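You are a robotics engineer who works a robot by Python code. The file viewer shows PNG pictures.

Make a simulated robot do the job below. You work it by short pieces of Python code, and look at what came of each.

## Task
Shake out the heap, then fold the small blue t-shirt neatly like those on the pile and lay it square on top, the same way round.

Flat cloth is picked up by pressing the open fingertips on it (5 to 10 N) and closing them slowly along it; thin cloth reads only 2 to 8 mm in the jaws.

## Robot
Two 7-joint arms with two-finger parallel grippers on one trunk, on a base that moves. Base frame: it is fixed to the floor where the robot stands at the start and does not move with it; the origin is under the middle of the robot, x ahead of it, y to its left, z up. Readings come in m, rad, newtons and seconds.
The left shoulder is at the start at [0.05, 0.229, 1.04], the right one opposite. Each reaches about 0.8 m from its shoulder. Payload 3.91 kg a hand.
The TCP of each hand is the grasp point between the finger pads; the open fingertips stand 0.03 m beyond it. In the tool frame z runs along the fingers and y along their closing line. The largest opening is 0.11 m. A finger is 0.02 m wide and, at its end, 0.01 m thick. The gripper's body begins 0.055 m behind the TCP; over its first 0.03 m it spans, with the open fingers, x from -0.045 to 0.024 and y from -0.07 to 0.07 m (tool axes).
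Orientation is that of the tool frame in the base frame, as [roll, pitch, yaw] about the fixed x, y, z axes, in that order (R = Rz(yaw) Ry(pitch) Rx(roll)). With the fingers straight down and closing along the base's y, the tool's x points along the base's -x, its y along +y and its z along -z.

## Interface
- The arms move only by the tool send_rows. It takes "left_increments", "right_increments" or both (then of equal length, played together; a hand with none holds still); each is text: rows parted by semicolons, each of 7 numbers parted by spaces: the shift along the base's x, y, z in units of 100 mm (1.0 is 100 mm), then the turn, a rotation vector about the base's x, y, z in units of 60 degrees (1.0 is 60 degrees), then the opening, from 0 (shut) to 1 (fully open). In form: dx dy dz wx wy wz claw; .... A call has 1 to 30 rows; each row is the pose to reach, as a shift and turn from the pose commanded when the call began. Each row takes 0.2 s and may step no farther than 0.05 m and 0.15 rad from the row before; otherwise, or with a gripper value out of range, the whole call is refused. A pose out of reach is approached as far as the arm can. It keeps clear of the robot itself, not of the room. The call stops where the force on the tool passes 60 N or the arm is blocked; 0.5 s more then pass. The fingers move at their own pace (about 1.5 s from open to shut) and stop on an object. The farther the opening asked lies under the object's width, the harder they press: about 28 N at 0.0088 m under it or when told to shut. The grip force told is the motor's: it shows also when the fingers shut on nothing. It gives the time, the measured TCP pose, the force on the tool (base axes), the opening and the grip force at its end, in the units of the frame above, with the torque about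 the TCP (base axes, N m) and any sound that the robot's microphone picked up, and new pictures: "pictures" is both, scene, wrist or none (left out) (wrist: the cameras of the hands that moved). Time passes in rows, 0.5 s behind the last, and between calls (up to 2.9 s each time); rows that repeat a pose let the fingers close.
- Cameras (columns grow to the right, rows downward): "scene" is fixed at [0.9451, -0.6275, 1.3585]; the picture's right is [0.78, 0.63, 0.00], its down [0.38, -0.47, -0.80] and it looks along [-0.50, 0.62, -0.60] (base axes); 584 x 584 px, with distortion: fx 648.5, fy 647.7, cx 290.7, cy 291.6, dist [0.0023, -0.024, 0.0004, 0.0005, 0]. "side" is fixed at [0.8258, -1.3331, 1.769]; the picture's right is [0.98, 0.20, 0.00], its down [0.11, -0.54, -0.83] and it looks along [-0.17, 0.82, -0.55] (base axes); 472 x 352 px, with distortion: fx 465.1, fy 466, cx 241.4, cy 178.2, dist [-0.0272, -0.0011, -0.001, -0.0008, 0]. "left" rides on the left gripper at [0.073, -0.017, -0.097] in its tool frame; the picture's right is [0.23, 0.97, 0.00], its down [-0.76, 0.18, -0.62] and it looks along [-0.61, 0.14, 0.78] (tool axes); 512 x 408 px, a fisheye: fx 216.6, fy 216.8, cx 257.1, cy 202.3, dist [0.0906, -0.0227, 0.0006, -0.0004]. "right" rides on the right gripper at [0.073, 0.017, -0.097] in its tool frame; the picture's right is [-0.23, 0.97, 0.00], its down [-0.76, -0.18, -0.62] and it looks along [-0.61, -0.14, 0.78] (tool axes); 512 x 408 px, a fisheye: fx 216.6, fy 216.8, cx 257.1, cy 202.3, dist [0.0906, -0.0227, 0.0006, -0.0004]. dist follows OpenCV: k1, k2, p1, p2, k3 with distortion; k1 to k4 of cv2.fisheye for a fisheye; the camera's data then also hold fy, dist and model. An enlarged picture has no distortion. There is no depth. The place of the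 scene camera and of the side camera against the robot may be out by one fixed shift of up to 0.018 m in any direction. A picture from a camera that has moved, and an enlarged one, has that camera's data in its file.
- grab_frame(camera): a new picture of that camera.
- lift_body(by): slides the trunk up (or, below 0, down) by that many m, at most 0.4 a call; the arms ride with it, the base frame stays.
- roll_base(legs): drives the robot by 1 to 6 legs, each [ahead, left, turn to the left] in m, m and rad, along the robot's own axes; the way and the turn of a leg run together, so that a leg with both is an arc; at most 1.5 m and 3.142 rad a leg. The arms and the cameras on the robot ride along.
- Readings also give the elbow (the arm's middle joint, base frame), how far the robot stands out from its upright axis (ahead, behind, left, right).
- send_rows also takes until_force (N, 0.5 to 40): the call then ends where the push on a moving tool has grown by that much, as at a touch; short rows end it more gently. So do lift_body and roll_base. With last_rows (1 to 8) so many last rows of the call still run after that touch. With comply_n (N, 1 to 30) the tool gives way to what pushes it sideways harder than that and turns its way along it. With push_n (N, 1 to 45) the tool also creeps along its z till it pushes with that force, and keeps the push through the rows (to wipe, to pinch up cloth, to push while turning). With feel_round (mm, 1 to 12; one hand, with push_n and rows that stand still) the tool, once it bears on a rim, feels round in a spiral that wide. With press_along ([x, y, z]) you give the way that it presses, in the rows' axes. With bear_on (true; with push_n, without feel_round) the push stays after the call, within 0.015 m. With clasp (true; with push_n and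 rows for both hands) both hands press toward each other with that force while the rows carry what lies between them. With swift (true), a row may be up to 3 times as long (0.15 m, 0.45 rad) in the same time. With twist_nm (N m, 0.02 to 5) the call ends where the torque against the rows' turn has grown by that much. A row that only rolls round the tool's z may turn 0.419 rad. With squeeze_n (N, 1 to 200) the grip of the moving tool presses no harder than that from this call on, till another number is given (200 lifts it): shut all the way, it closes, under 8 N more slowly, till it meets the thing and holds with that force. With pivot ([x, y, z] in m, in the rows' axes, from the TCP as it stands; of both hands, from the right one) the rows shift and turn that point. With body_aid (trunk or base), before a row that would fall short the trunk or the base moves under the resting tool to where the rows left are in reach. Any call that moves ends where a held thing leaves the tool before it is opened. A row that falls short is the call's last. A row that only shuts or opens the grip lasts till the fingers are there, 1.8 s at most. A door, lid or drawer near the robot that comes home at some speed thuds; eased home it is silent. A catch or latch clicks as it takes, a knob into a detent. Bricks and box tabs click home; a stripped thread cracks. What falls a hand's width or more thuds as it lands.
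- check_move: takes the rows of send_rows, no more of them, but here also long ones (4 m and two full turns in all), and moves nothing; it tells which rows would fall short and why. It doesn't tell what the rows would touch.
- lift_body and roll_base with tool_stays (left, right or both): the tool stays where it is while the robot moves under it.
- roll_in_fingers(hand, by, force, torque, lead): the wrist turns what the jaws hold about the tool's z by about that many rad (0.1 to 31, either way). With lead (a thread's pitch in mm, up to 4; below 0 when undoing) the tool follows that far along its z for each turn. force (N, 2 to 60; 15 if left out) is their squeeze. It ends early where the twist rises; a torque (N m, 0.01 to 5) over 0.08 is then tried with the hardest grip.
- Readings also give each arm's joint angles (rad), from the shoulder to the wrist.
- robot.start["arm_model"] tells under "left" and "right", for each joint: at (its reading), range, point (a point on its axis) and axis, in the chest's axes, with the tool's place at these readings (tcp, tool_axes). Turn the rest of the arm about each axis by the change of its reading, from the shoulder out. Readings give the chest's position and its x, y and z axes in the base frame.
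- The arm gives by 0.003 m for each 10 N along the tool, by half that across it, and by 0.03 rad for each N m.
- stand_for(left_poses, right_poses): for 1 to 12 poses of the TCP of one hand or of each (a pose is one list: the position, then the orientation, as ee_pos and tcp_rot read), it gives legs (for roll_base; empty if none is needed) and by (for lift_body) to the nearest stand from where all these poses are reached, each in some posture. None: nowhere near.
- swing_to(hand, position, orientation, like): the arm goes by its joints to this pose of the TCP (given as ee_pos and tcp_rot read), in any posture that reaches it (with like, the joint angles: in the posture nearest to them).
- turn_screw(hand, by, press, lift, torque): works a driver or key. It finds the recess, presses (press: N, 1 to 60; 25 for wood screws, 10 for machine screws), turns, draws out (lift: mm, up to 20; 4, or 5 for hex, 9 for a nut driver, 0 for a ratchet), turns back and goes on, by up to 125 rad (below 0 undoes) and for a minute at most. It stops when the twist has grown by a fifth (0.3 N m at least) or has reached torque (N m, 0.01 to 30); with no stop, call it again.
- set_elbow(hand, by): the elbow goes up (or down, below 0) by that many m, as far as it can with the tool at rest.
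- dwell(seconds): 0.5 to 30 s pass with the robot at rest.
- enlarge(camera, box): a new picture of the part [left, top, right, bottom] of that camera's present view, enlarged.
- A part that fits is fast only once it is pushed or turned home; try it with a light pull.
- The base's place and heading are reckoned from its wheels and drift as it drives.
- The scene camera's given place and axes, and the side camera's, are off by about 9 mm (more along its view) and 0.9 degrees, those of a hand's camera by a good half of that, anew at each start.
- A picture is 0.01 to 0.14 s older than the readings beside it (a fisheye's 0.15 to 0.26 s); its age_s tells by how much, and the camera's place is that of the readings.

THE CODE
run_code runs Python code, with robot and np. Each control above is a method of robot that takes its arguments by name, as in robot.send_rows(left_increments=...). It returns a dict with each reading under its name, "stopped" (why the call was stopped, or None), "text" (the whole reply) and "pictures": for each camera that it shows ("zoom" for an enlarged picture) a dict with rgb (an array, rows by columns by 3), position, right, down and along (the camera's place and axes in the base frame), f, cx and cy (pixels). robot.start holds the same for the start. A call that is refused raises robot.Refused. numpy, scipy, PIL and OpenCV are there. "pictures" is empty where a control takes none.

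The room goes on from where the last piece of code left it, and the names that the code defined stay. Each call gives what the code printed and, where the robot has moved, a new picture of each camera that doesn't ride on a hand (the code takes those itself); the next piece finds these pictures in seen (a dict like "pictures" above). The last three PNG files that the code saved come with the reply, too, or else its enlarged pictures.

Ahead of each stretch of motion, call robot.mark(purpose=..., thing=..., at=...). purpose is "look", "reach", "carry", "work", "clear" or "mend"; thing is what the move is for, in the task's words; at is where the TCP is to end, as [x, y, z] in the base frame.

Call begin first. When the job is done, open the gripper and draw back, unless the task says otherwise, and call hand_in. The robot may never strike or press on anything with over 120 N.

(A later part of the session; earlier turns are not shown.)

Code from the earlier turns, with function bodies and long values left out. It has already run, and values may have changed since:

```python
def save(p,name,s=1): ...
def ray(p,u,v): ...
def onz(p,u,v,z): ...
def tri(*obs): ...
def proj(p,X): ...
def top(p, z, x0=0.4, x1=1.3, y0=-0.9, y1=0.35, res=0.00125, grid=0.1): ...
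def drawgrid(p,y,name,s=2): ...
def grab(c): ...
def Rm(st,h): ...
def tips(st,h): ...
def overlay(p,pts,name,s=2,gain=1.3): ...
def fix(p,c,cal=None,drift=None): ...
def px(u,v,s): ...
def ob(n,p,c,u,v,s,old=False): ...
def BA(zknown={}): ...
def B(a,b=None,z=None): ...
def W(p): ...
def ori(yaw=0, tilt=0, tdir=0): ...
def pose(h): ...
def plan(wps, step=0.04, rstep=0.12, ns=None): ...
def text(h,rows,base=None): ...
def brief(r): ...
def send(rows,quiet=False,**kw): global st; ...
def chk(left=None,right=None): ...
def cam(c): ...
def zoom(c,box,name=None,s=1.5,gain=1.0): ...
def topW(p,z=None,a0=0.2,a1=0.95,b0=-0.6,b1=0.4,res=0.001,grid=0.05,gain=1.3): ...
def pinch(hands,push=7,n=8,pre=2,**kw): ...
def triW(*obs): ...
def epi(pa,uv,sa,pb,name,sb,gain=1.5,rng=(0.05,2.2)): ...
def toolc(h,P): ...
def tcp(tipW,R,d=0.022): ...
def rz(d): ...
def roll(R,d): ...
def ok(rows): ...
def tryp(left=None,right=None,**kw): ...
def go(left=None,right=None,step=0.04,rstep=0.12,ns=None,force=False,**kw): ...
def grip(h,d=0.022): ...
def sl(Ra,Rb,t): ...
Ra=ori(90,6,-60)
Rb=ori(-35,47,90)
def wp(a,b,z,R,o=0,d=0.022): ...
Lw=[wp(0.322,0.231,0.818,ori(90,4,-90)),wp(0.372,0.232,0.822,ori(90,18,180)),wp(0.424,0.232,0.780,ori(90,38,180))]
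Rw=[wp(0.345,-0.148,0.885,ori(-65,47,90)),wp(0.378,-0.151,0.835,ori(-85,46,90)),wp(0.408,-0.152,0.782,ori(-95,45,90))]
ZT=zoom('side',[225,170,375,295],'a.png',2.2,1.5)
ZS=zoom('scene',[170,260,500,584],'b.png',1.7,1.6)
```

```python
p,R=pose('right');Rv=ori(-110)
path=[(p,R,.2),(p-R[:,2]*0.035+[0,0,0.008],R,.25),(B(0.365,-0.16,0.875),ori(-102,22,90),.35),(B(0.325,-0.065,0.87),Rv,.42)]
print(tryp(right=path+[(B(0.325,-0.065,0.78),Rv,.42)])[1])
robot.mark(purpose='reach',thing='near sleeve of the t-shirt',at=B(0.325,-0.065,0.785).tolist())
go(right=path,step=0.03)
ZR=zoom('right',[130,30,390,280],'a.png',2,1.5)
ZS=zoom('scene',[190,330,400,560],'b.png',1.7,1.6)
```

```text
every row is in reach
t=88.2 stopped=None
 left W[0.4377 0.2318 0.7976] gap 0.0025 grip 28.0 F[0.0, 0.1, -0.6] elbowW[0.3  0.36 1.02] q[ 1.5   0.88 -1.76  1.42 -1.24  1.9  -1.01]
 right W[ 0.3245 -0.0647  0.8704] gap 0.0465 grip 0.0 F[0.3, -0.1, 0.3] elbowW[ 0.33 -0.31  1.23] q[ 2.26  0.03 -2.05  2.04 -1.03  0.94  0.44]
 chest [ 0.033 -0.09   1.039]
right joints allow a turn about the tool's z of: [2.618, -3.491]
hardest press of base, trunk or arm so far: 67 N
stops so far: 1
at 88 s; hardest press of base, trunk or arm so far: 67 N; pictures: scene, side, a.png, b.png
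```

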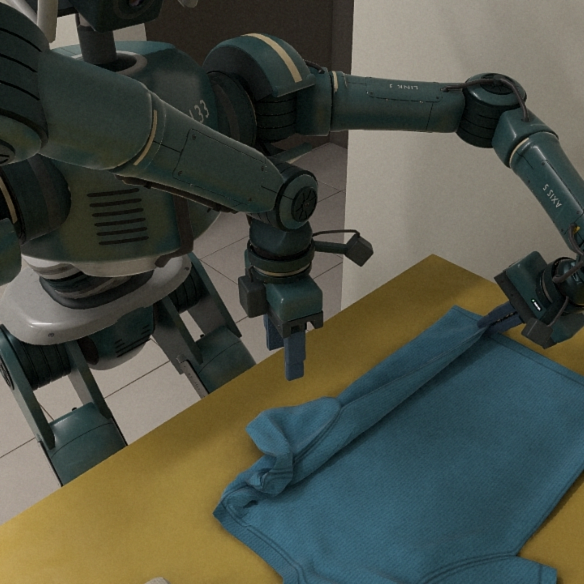

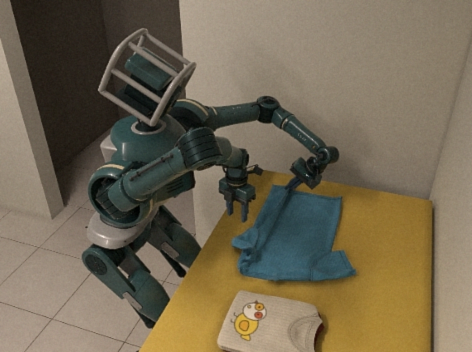

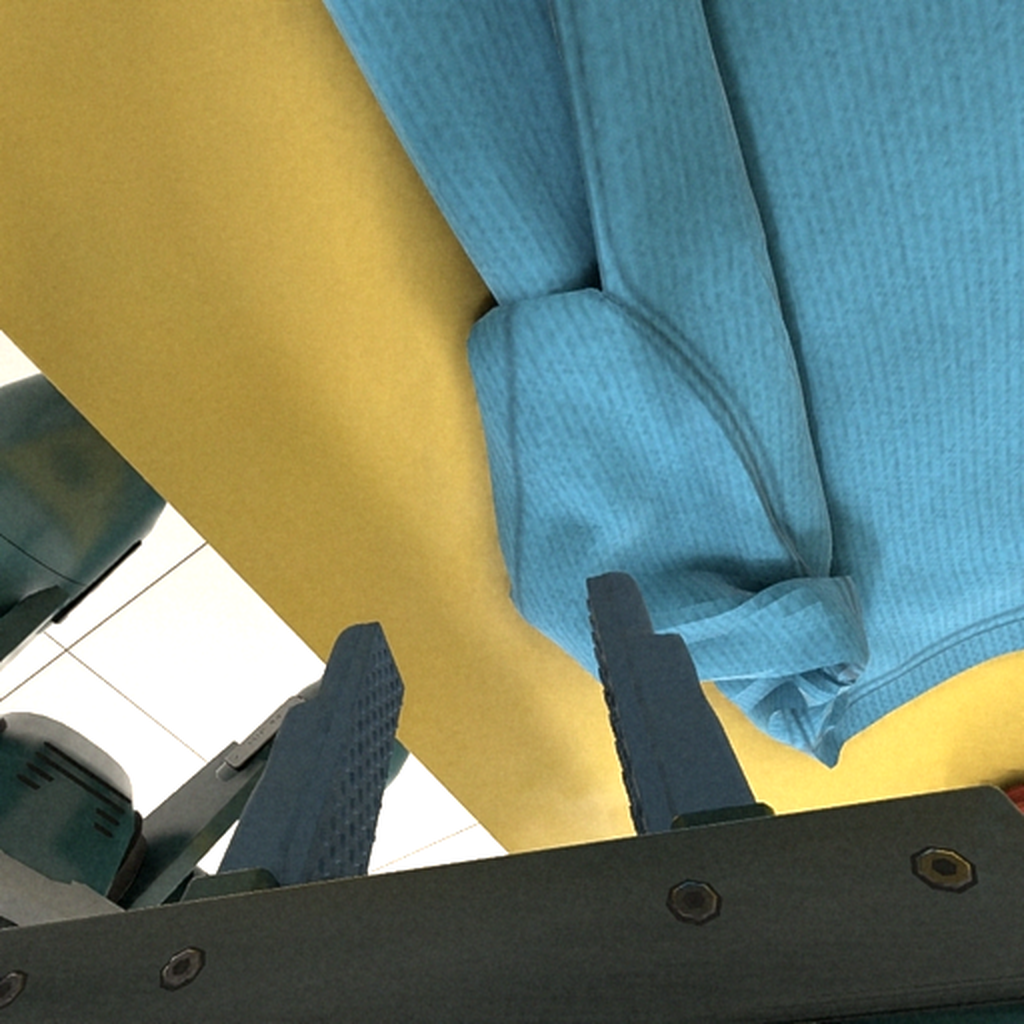

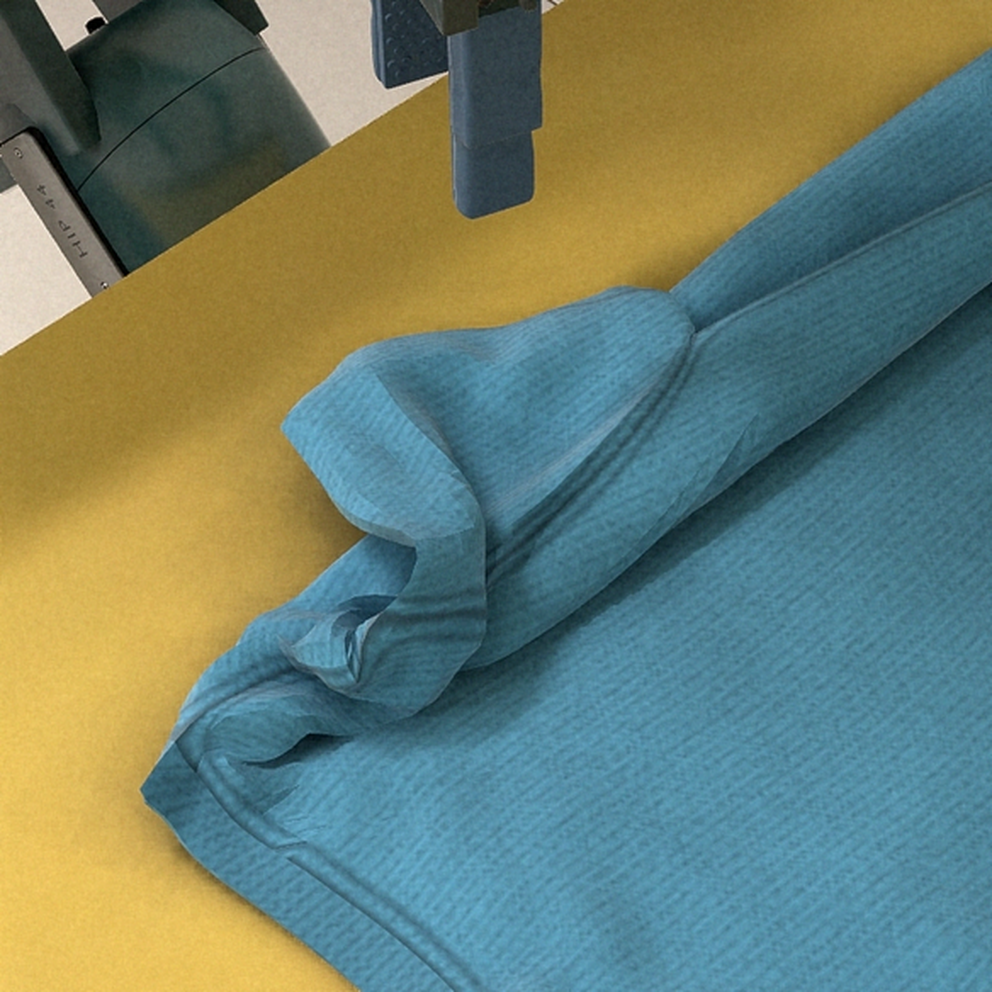

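```python
print('armpit',triW((ZR,601,290,2),(ZS,694,332,1.7)))
print('cuff low',W(onz(ZR,*px(468,340,2),0.757)),W(onz(ZR,*px(468,340,2),0.77)))
print('cuff mid',W(onz(ZR,*px(500,530,2),0.757)),W(onz(ZR,*px(500,530,2),0.77)))
print('cuff top',W(onz(ZR,*px(512,597,2),0.757)),W(onz(ZR,*px(512,597,2),0.77)))
print('neck',triW((ZR,834,767,2),(ZS,142,790,1.7)))
print('corner scene',W(onz(ZS,*px(283,428,1.7),0.757)),W(onz(ZS,*px(283,428,1.7),0.77)))
save(topW(ZR,0.765,0.26,0.5,-0.25,0.05,0.0003,grid=0.02),'a.png')
ZA=zoom('side',[225,225,285,285],'b.png',2,1.6)
```

```text
armpit (array([ 0.383 , -0.027 ,  0.7755]), [0.0014, 0.0014])
cuff low [ 0.34565841 -0.01974867  0.757     ] [ 0.34694683 -0.01863042  0.77      ]
cuff mid [ 0.322344   -0.07221907  0.757     ] [ 0.325068   -0.06786998  0.77      ]
cuff top [ 0.31199575 -0.09615748  0.757     ] [ 0.31535694 -0.09033439  0.77      ]
neck (array([ 0.3888, -0.2301,  0.7739]), [0.0016, 0.0016])
corner scene [ 0.31658314 -0.12227572  0.757     ] [ 0.32564321 -0.12919272  0.77      ]
at 88 s; hardest press of base, trunk or arm so far: 67 N; pictures: a.png, b.png
```

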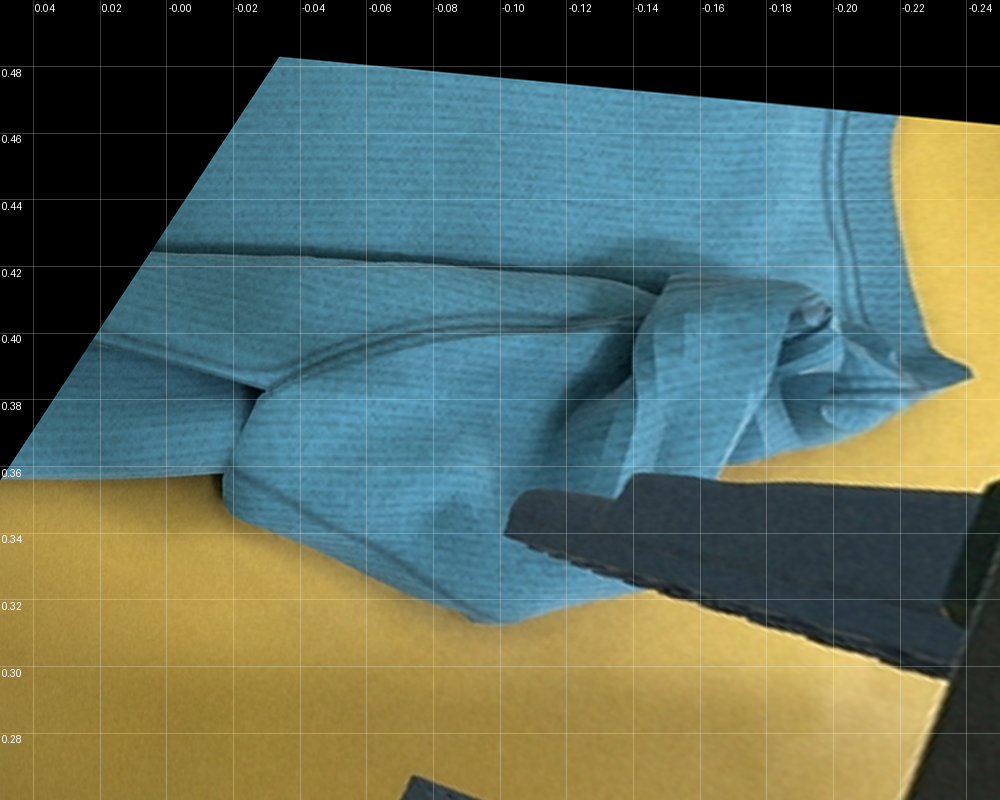

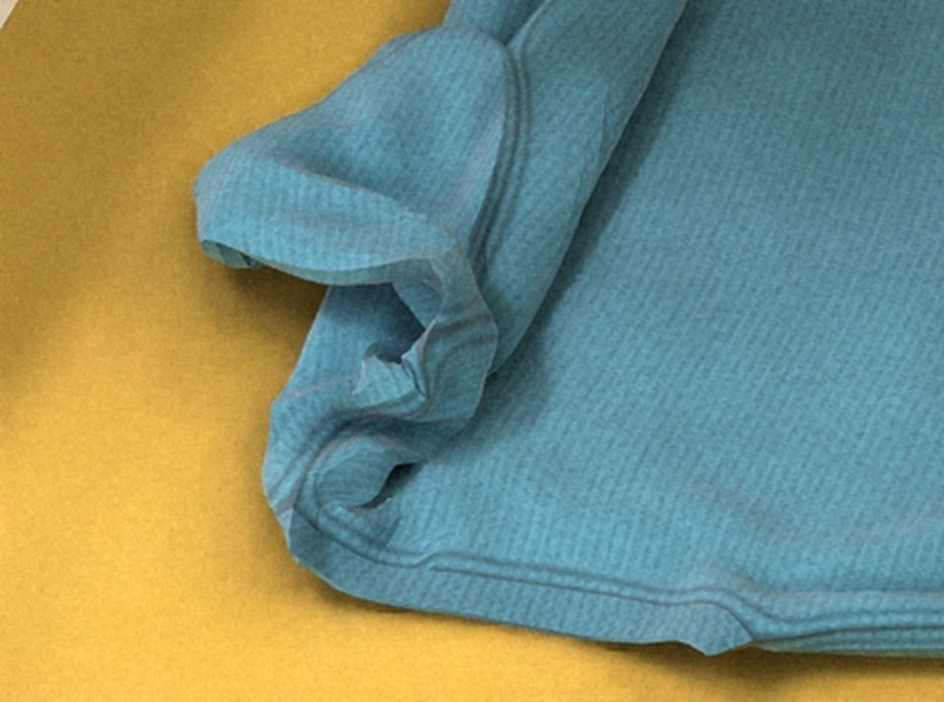

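```python
gS=np.array([0.323,-0.074])
flip=[wp(0.335,-0.078,0.82,ori(-105),0),wp(0.40,-0.086,0.862,ori(-92,8,185),0),wp(0.46,-0.086,0.825,ori(-80,22,190),0),wp(0.484,-0.084,0.785,ori(-75,30,190),0)]
print(tryp(right=[(B(*gS,0.785),Rv,.42)]+flip)[1])
go(right=[(B(*gS,0.805),Rv,.42)],quiet=True)
go(right=[(B(*gS,0.775),Rv,.42)],step=0.01,until_force=5)
ZR=zoom('right',[170,70,350,250],'a.png',1.6,1.5)
```

```text
every row is in reach
t=90.7 stopped=stopped in row 3 (right hand): the force on the tool changed by as much as was asked; the commanded pose now lies on the row's line, as far along as the tool got
 left W[0.4376 0.2321 0.7973] gap 0.0025 grip 28.5 F[0.3, -0.1, 0.1] elbowW[0.3  0.36 1.02] q[ 1.5   0.88 -1.76  1.42 -1.24  1.9  -1.01]
 right W[ 0.3239 -0.073   0.7912] gap 0.0465 grip 0.0 F[-0.3, 0.0, 2.9] elbowW[ 0.35 -0.28  1.2 ] q[ 2.14 -0.07 -2.22  2.06 -1.24  0.75  0.56]
 chest [ 0.033 -0.09   1.039]
right joints allow a turn about the tool's z of: [2.269, -3.665]
hardest press of base, trunk or arm so far: 67 N
stops so far: 1
stopped in row 3 (right hand): the force on the tool changed by as much as was asked; the commanded pose now lies on the row's line, as far along as the tool got
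at 91 s; hardest press of base, trunk or arm so far: 67 N; pictures: scene, side, a.png
```

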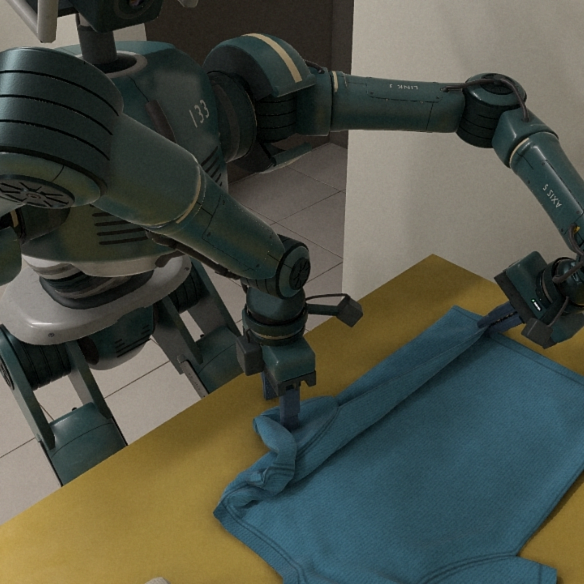

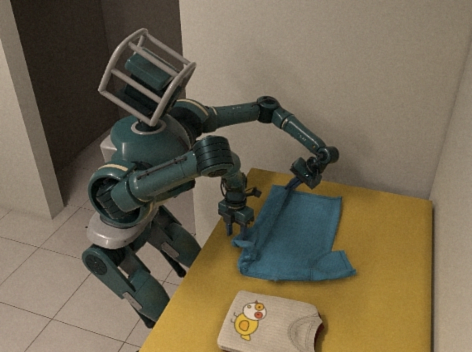

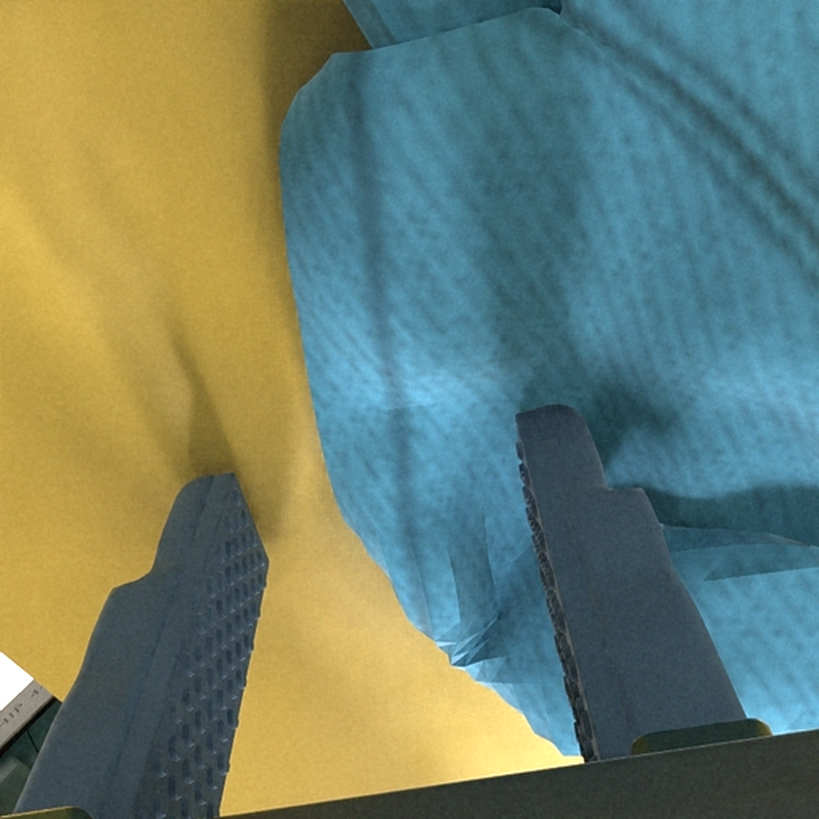

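```python
pinch(['right'],push=6,n=5,pre=1)
ZR=zoom('right',[170,70,350,250],'a.png',1.6,1.5)
ZS=zoom('scene',[190,330,400,560],'b.png',1.4,1.6)
```

```text
t=93.7 stopped=None
 left W[0.4376 0.2322 0.7974] gap 0.0025 grip 27.8 F[0.2, 0.0, 0.0] elbowW[0.3  0.36 1.02] q[ 1.5   0.88 -1.76  1.42 -1.24  1.9  -1.01]
 right W[ 0.324  -0.0732  0.7908] gap 0.0025 grip 28.1 F[1.2, 0.5, 5.8] elbowW[ 0.35 -0.28  1.2 ] q[ 2.14 -0.07 -2.22  2.06 -1.24  0.75  0.56]
 chest [ 0.033 -0.09   1.039]
right joints allow a turn about the tool's z of: [2.269, -3.665]
hardest press of base, trunk or arm so far: 67 N
stops so far: 1
at 94 s; hardest press of base, trunk or arm so far: 67 N; pictures: scene, side, a.png, b.png
```

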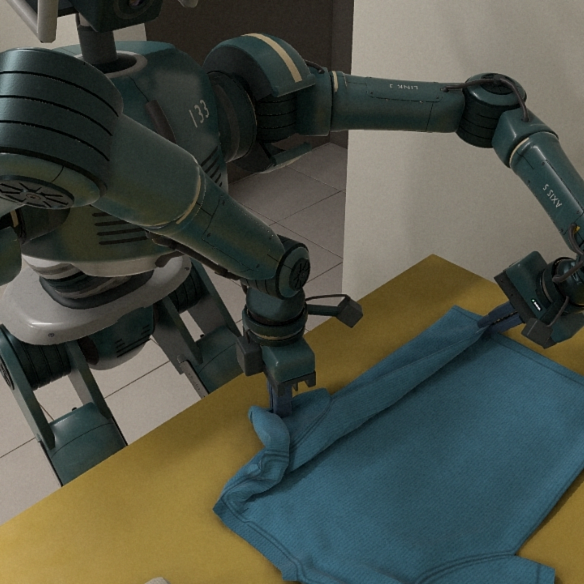

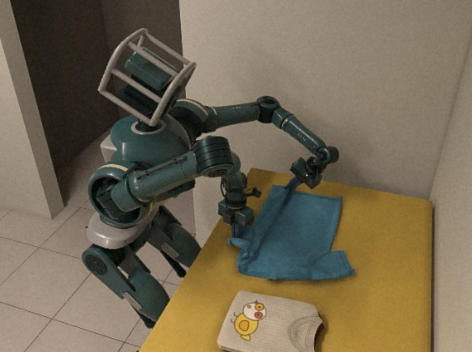

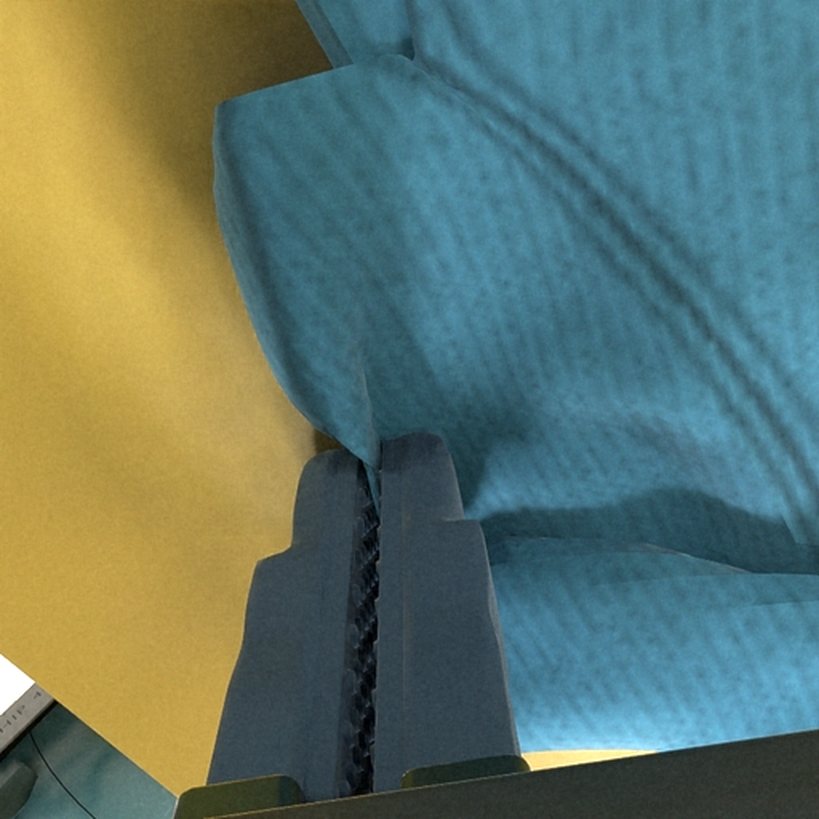

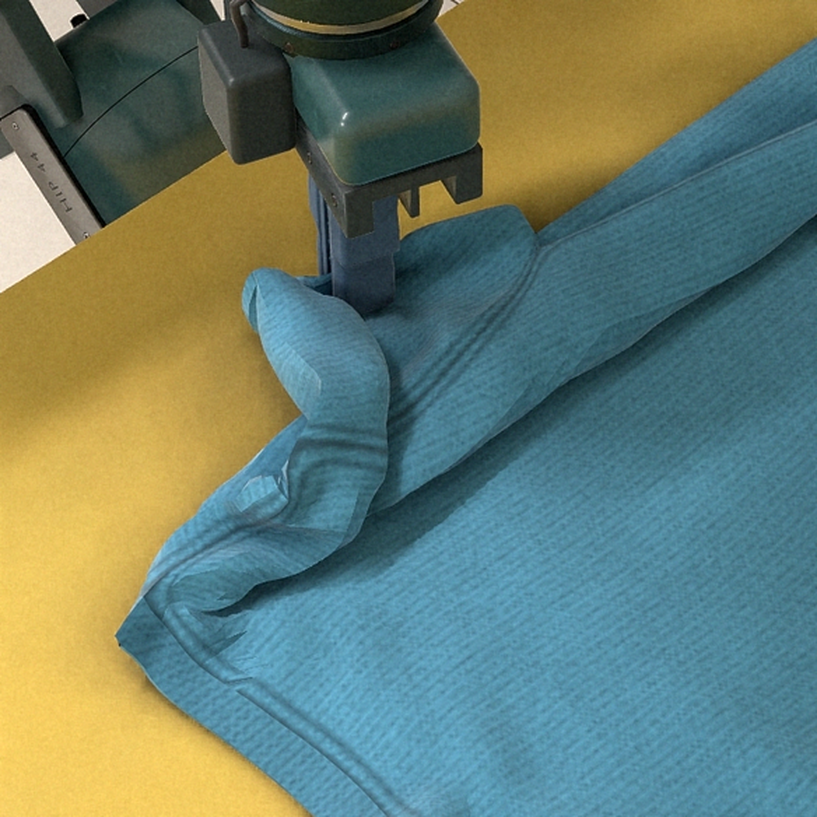

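```python
robot.mark(purpose='work',thing='fold the near sleeve onto the back',at=flip[-1][0].tolist())
flip=[wp(0.335,-0.078,0.82,ori(-105),0),wp(0.395,-0.088,0.86,ori(-92,8,185),0),wp(0.455,-0.088,0.822,ori(-80,22,190),0)]
go(right=flip,step=0.025)
ZT=zoom('side',[225,170,375,295],'a.png',2.2,1.5)
ZR=zoom('right',[130,30,390,280],'b.png',1.8,1.5)
```

```text
t=96.4 stopped=None
 left W[0.4376 0.2322 0.7976] gap 0.0025 grip 28.5 F[-0.1, 0.1, 0.0] elbowW[0.3  0.36 1.02] q[ 1.5   0.88 -1.76  1.42 -1.24  1.9  -1.01]
 right W[ 0.4621 -0.0871  0.8413] gap 0.0025 grip 28.1 F[0.1, 0.0, 1.3] elbowW[ 0.39 -0.32  1.1 ] q[ 1.81  0.07 -2.01  1.28 -0.9   1.49 -0.71]
 chest [ 0.033 -0.09   1.039]
right joints allow a turn about the tool's z of: [4.014, -2.443]
hardest press of base, trunk or arm so far: 67 N
stops so far: 1
at 97 s; hardest press of base, trunk or arm so far: 67 N; pictures: scene, side, a.png, b.png
```

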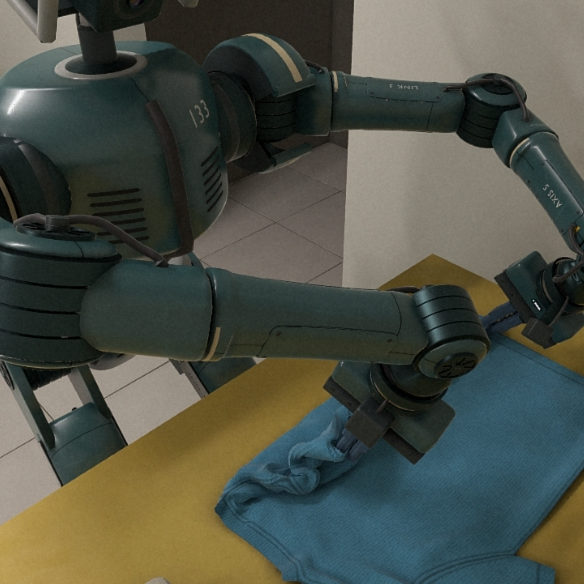

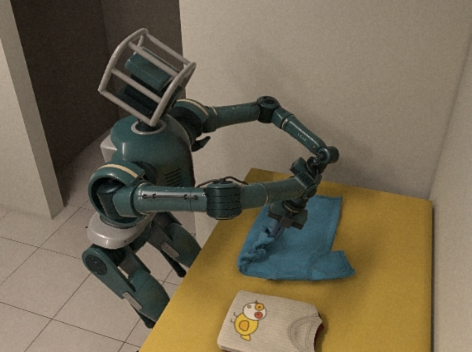

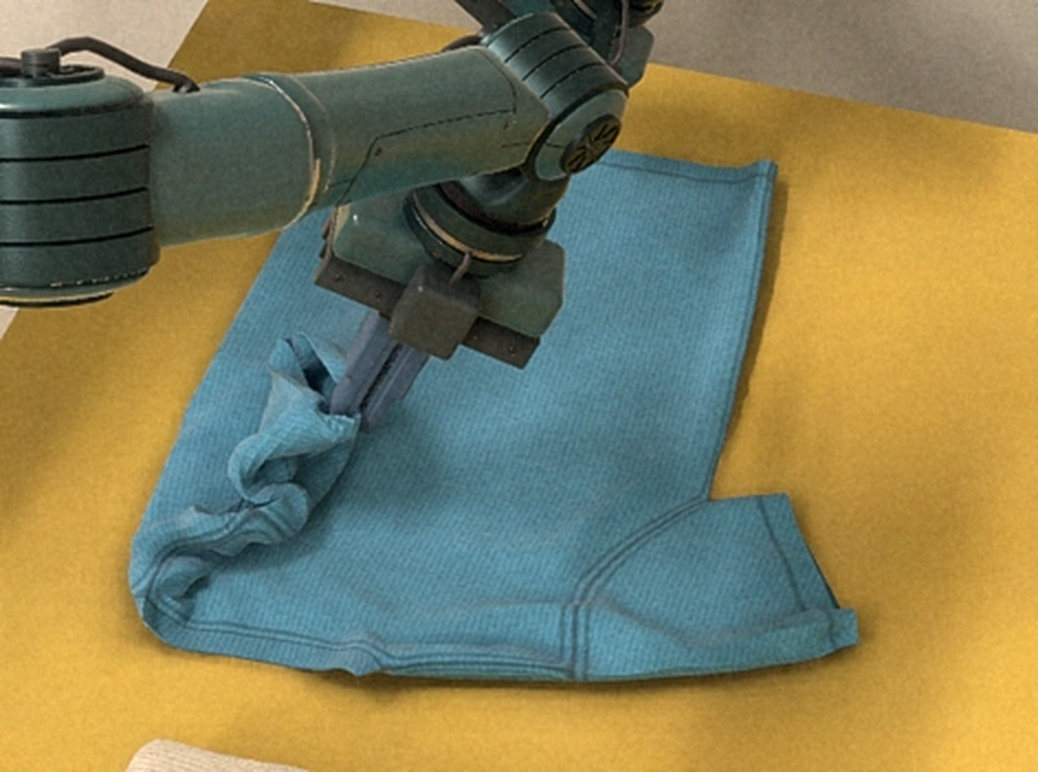

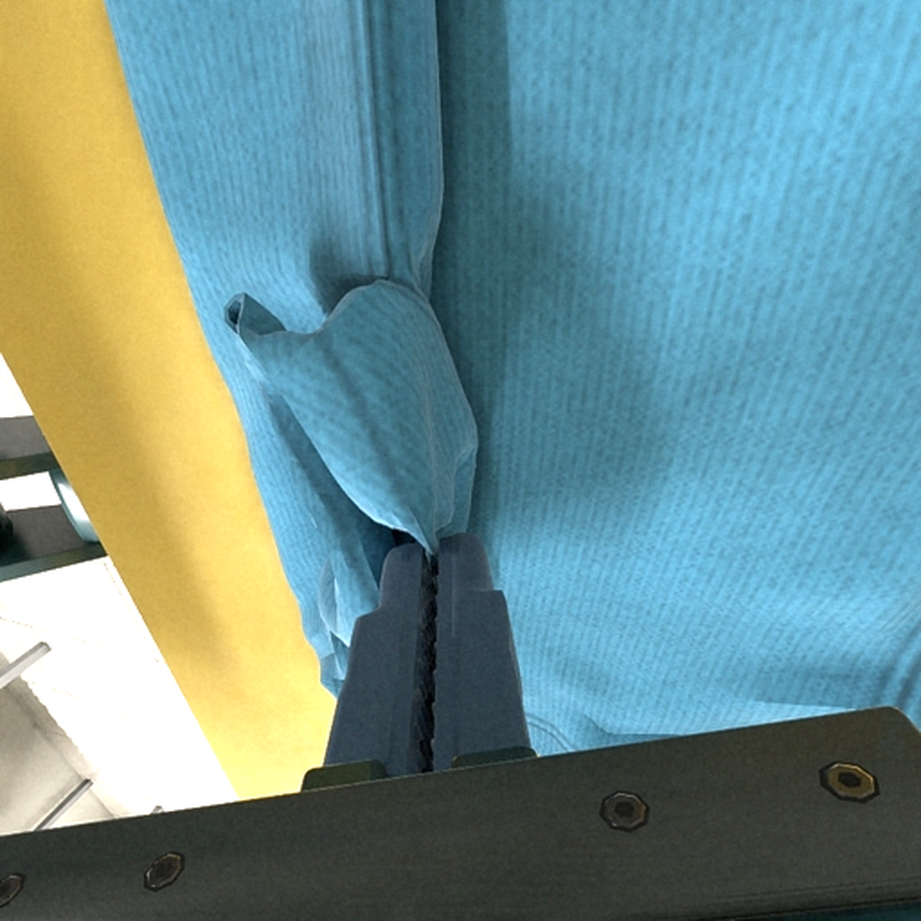

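```python
go(right=[wp(0.480,-0.080,0.80,ori(-75,30,190),0),wp(0.495,-0.074,0.786,ori(-72,32,190),0)],step=0.015)
ZT=zoom('side',[225,200,325,295],'a.png',2.2,1.5)
ZR=zoom('right',[130,30,390,280],'b.png',1.8,1.5)
ZS=zoom('scene',[190,360,420,584],'c.png',1.6,1.6)
```

```text
t=98.1 stopped=None
 left W[0.4377 0.2321 0.7974] gap 0.0025 grip 27.6 F[-0.1, 0.2, 0.0] elbowW[0.3  0.36 1.02] q[ 1.5   0.88 -1.76  1.42 -1.24  1.9  -1.01]
 right W[ 0.5072 -0.072   0.8042] gap 0.0025 grip 27.6 F[0.0, 0.0, 1.7] elbowW[ 0.38 -0.24  1.03] q[ 1.58 -0.19 -2.02  0.63 -0.88  1.79 -1.12]
 chest [ 0.033 -0.09   1.039]
right joints allow a turn about the tool's z of: [4.189, -1.92]
hardest press of base, trunk or arm so far: 67 N
stops so far: 1
at 98 s; hardest press of base, trunk or arm so far: 67 N; pictures: scene, side, a.png, b.png, c.png
```

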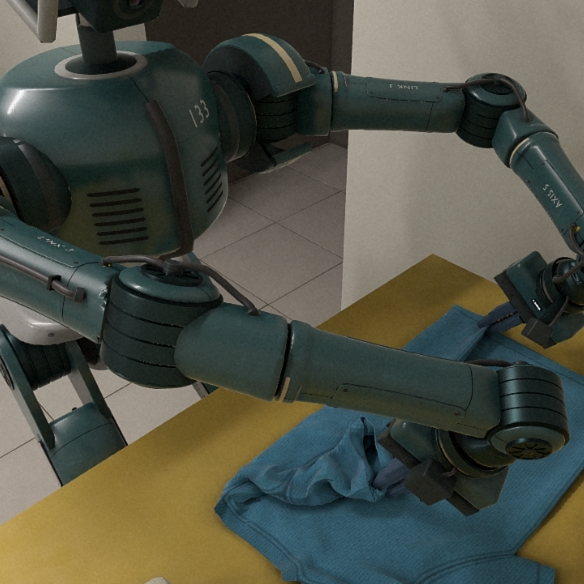

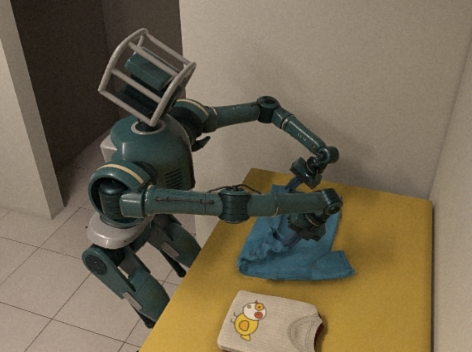

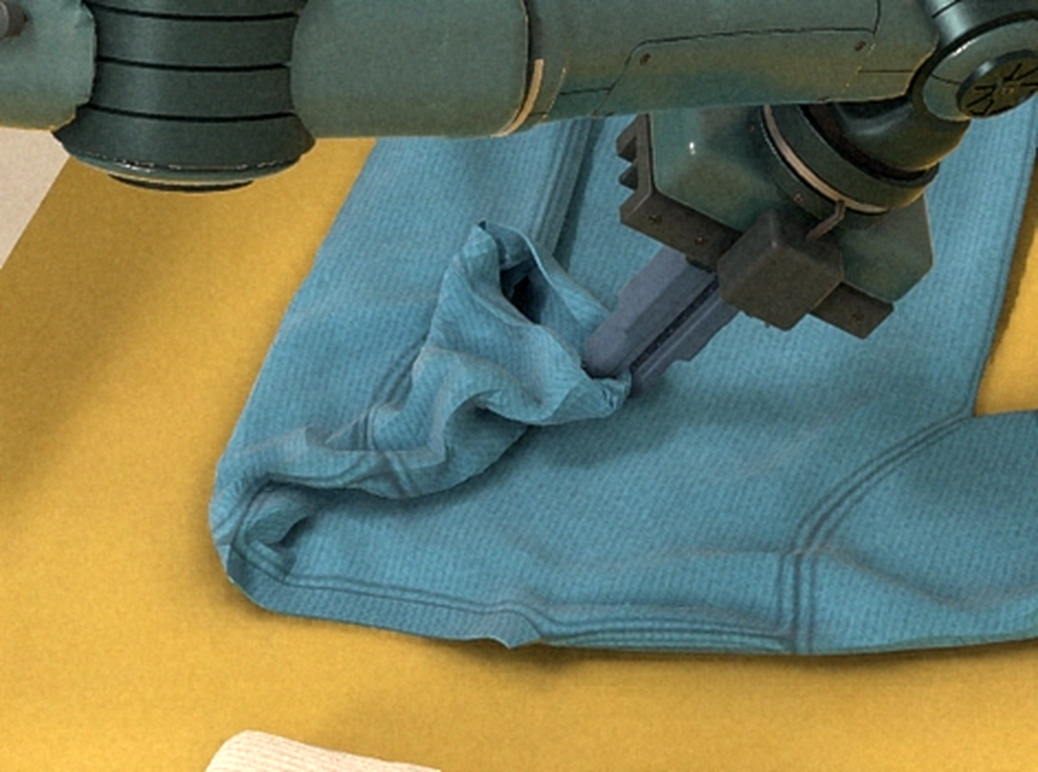

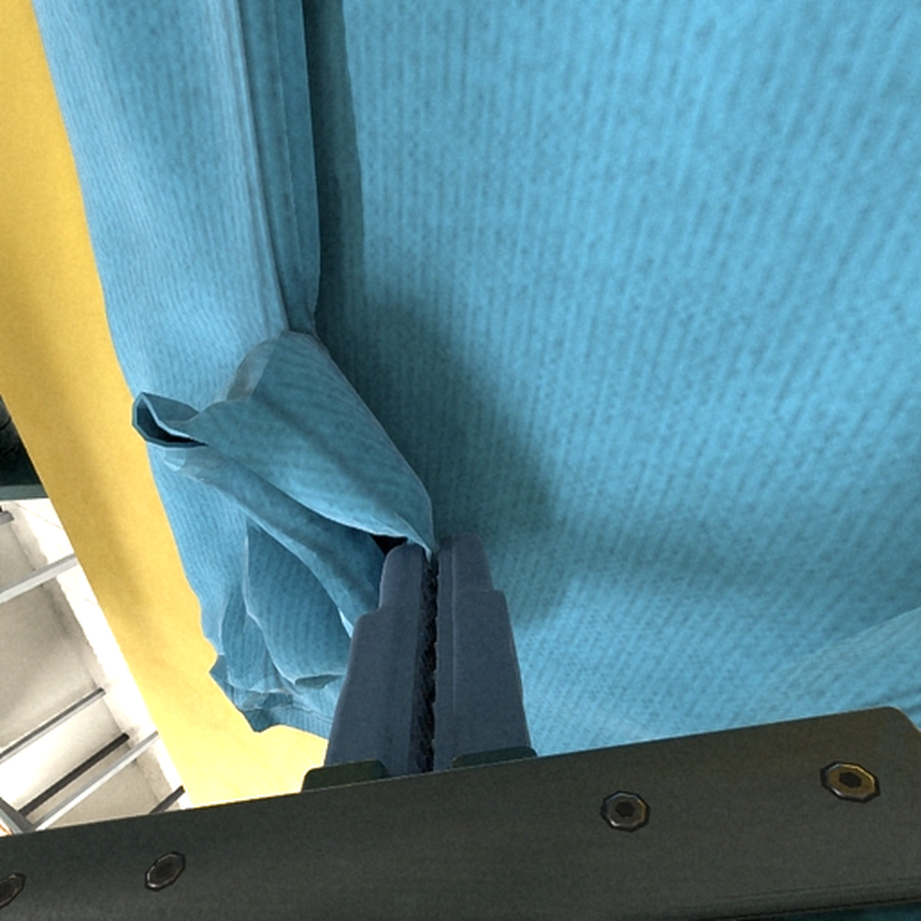

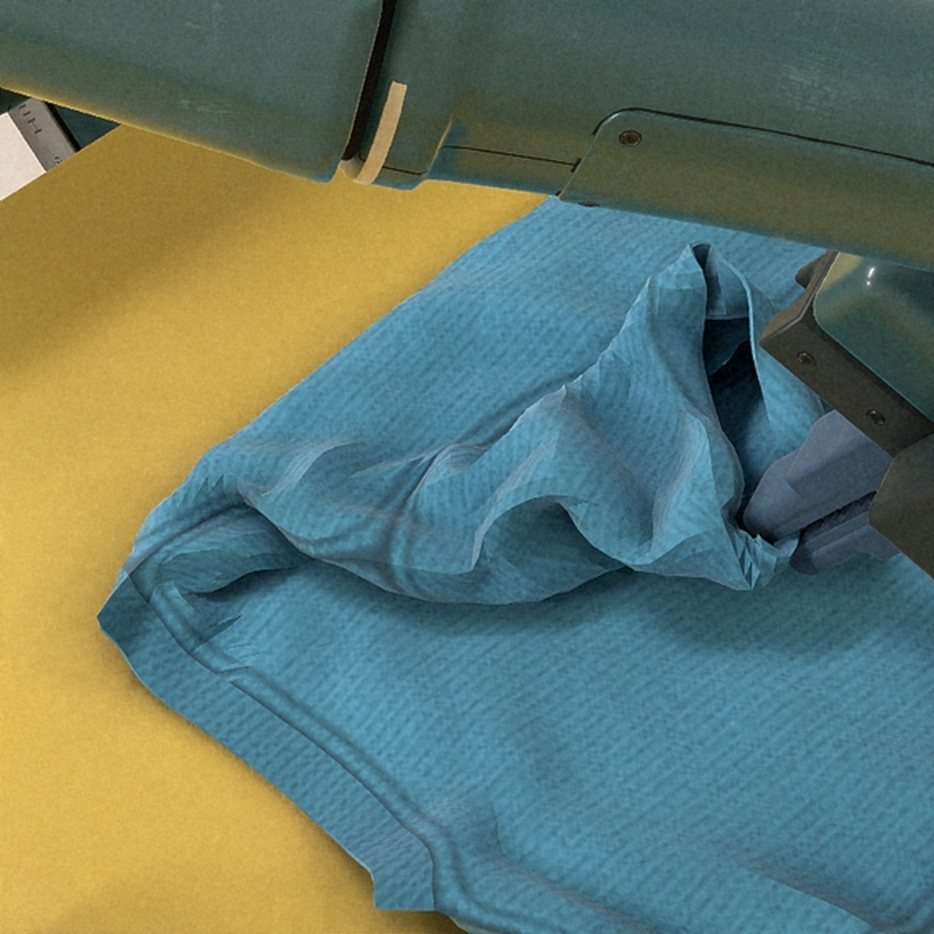

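```python
p,R=pose('right')
robot.mark(purpose='clear',thing='near sleeve of the t-shirt',at=B(0.47,-0.07,0.89).tolist())
go(right=[(p+[0,0,0.004],R,.16),(p-R[:,2]*0.03+[0,0,0.008],R,.25),(B(0.48,-0.075,0.89),ori(-72,8,190),.45)],step=0.03)
ZT=zoom('side',[225,200,325,295],'a.png',2.2,1.5)
ZR=zoom('right',[130,30,390,280],'b.png',1.8,1.5)
ZS=zoom('scene',[190,360,420,584],'c.png',1.6,1.6)
```

```text
t=100.3 stopped=None
 left W[0.4378 0.2321 0.7972] gap 0.0025 grip 27.9 F[-0.1, -0.1, -0.7] elbowW[0.3  0.36 1.02] q[ 1.5   0.88 -1.76  1.42 -1.24  1.9  -1.01]
 right W[ 0.4801 -0.0749  0.8901] gap 0.0500 grip 0.0 F[0.4, 0.0, 0.7] elbowW[ 0.37 -0.33  1.15] q[ 1.97  0.09 -1.99  1.4  -0.98  1.37 -0.76]
 chest [ 0.033 -0.09   1.039]
right joints allow a turn about the tool's z of: [4.189, -2.269]
hardest press of base, trunk or arm so far: 67 N
stops so far: 1
at 100 s; hardest press of base, trunk or arm so far: 67 N; pictures: scene, side, a.png, b.png, c.png
```

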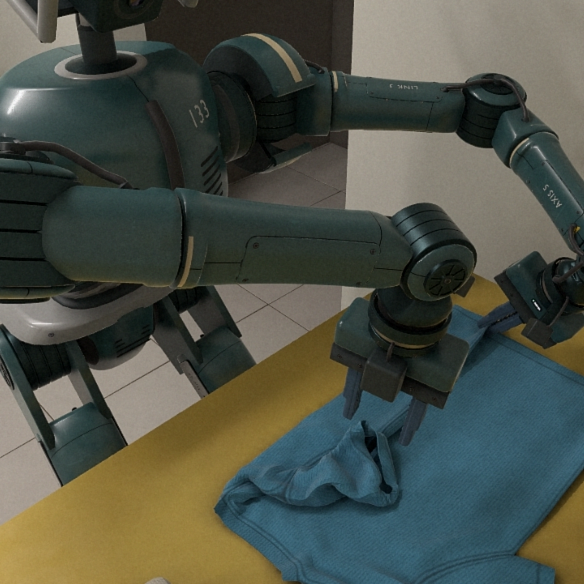

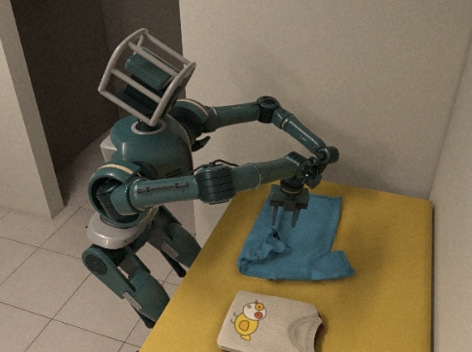

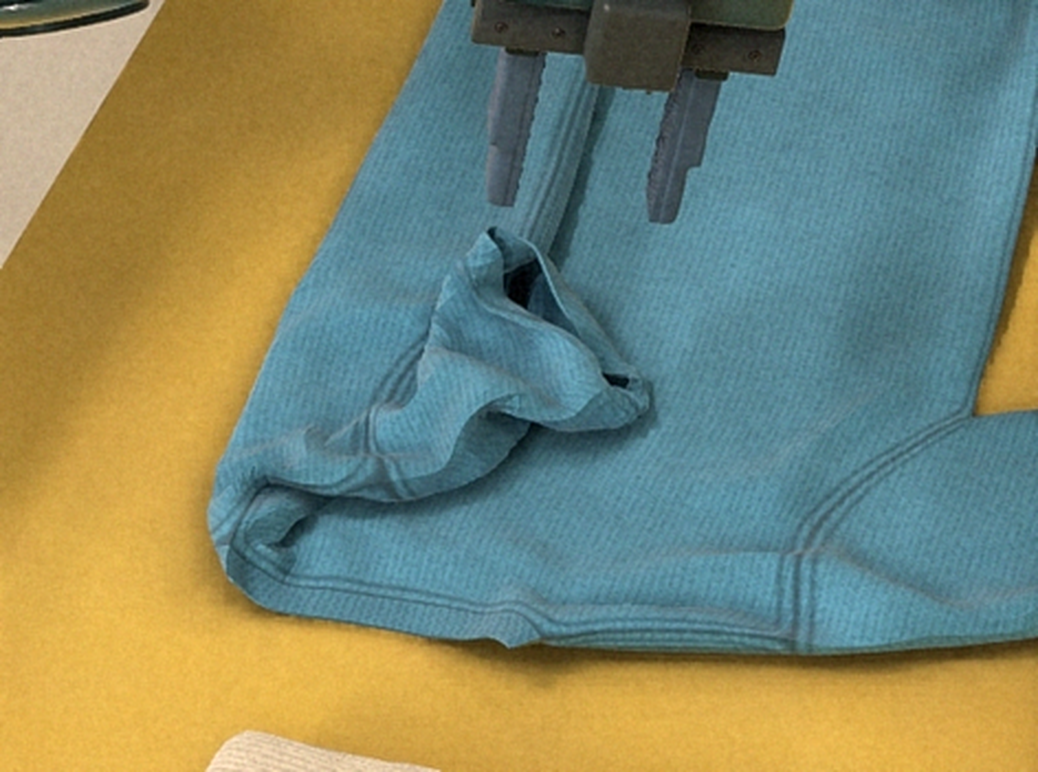

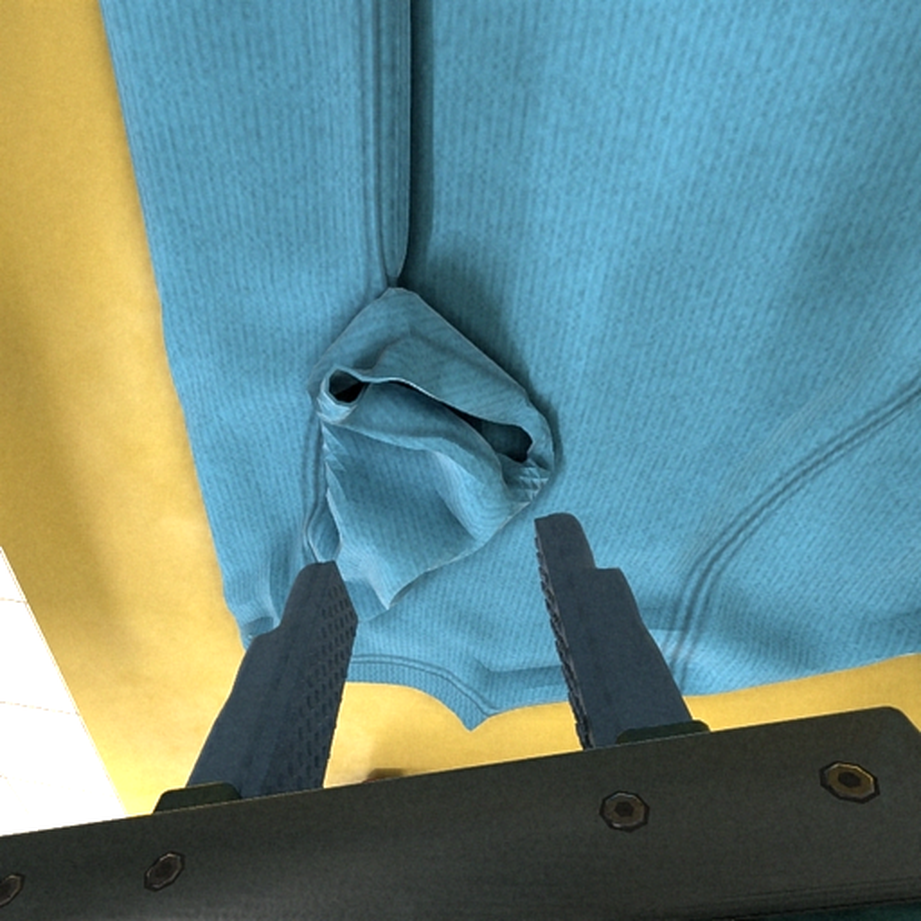

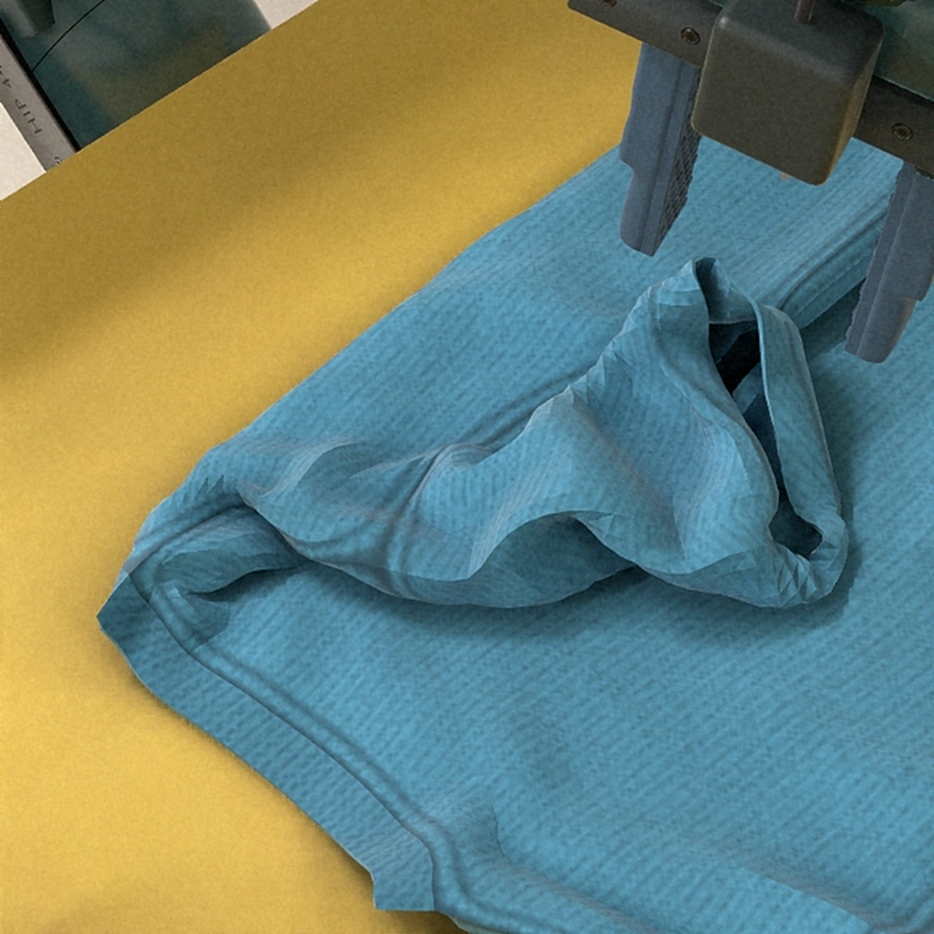

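```python
print('peak',triW((ZS,703,262,1.6),(ZT,492,230,2.2),(ZR,338,378,1.8)))
print('low cuff',triW((ZS,825,540,1.6),(ZT,635,383,2.2),(ZR,535,450,1.8)))
print('armpit',triW((ZR,397,287,1.8),(ZS,775,310,1.6)))
print('tip',triW((ZS,395,560,1.6),(ZT,385,465,2.2)))
print('hump',triW((ZS,540,510,1.6),(ZT,485,405,2.2),(ZR,388,608,1.8)))
save(topW(ZR,0.765,0.32,0.58,-0.25,0.05,0.0003,grid=0.02),'a.png')
save(topW(cam('left'),0.757,0.32,0.68,-0.05,0.32,0.0004,grid=0.02),'b.png')
```

```text
peak (array([ 0.4356, -0.0461,  0.8081]), [0.0013, 0.0017, 0.0014])
low cuff (array([ 0.5014, -0.072 ,  0.7705]), [0.0009, 0.0023, 0.0028])
armpit (array([ 0.4455, -0.0247,  0.7775]), [0.0002, 0.0002])
tip (array([ 0.4304, -0.1616,  0.7829]), [0.0024, 0.0024])
hump (array([ 0.4549, -0.1336,  0.7996]), [0.0018, 0.0042, 0.0058])
at 100 s; hardest press of base, trunk or arm so far: 67 N; pictures: a.png, b.png
```

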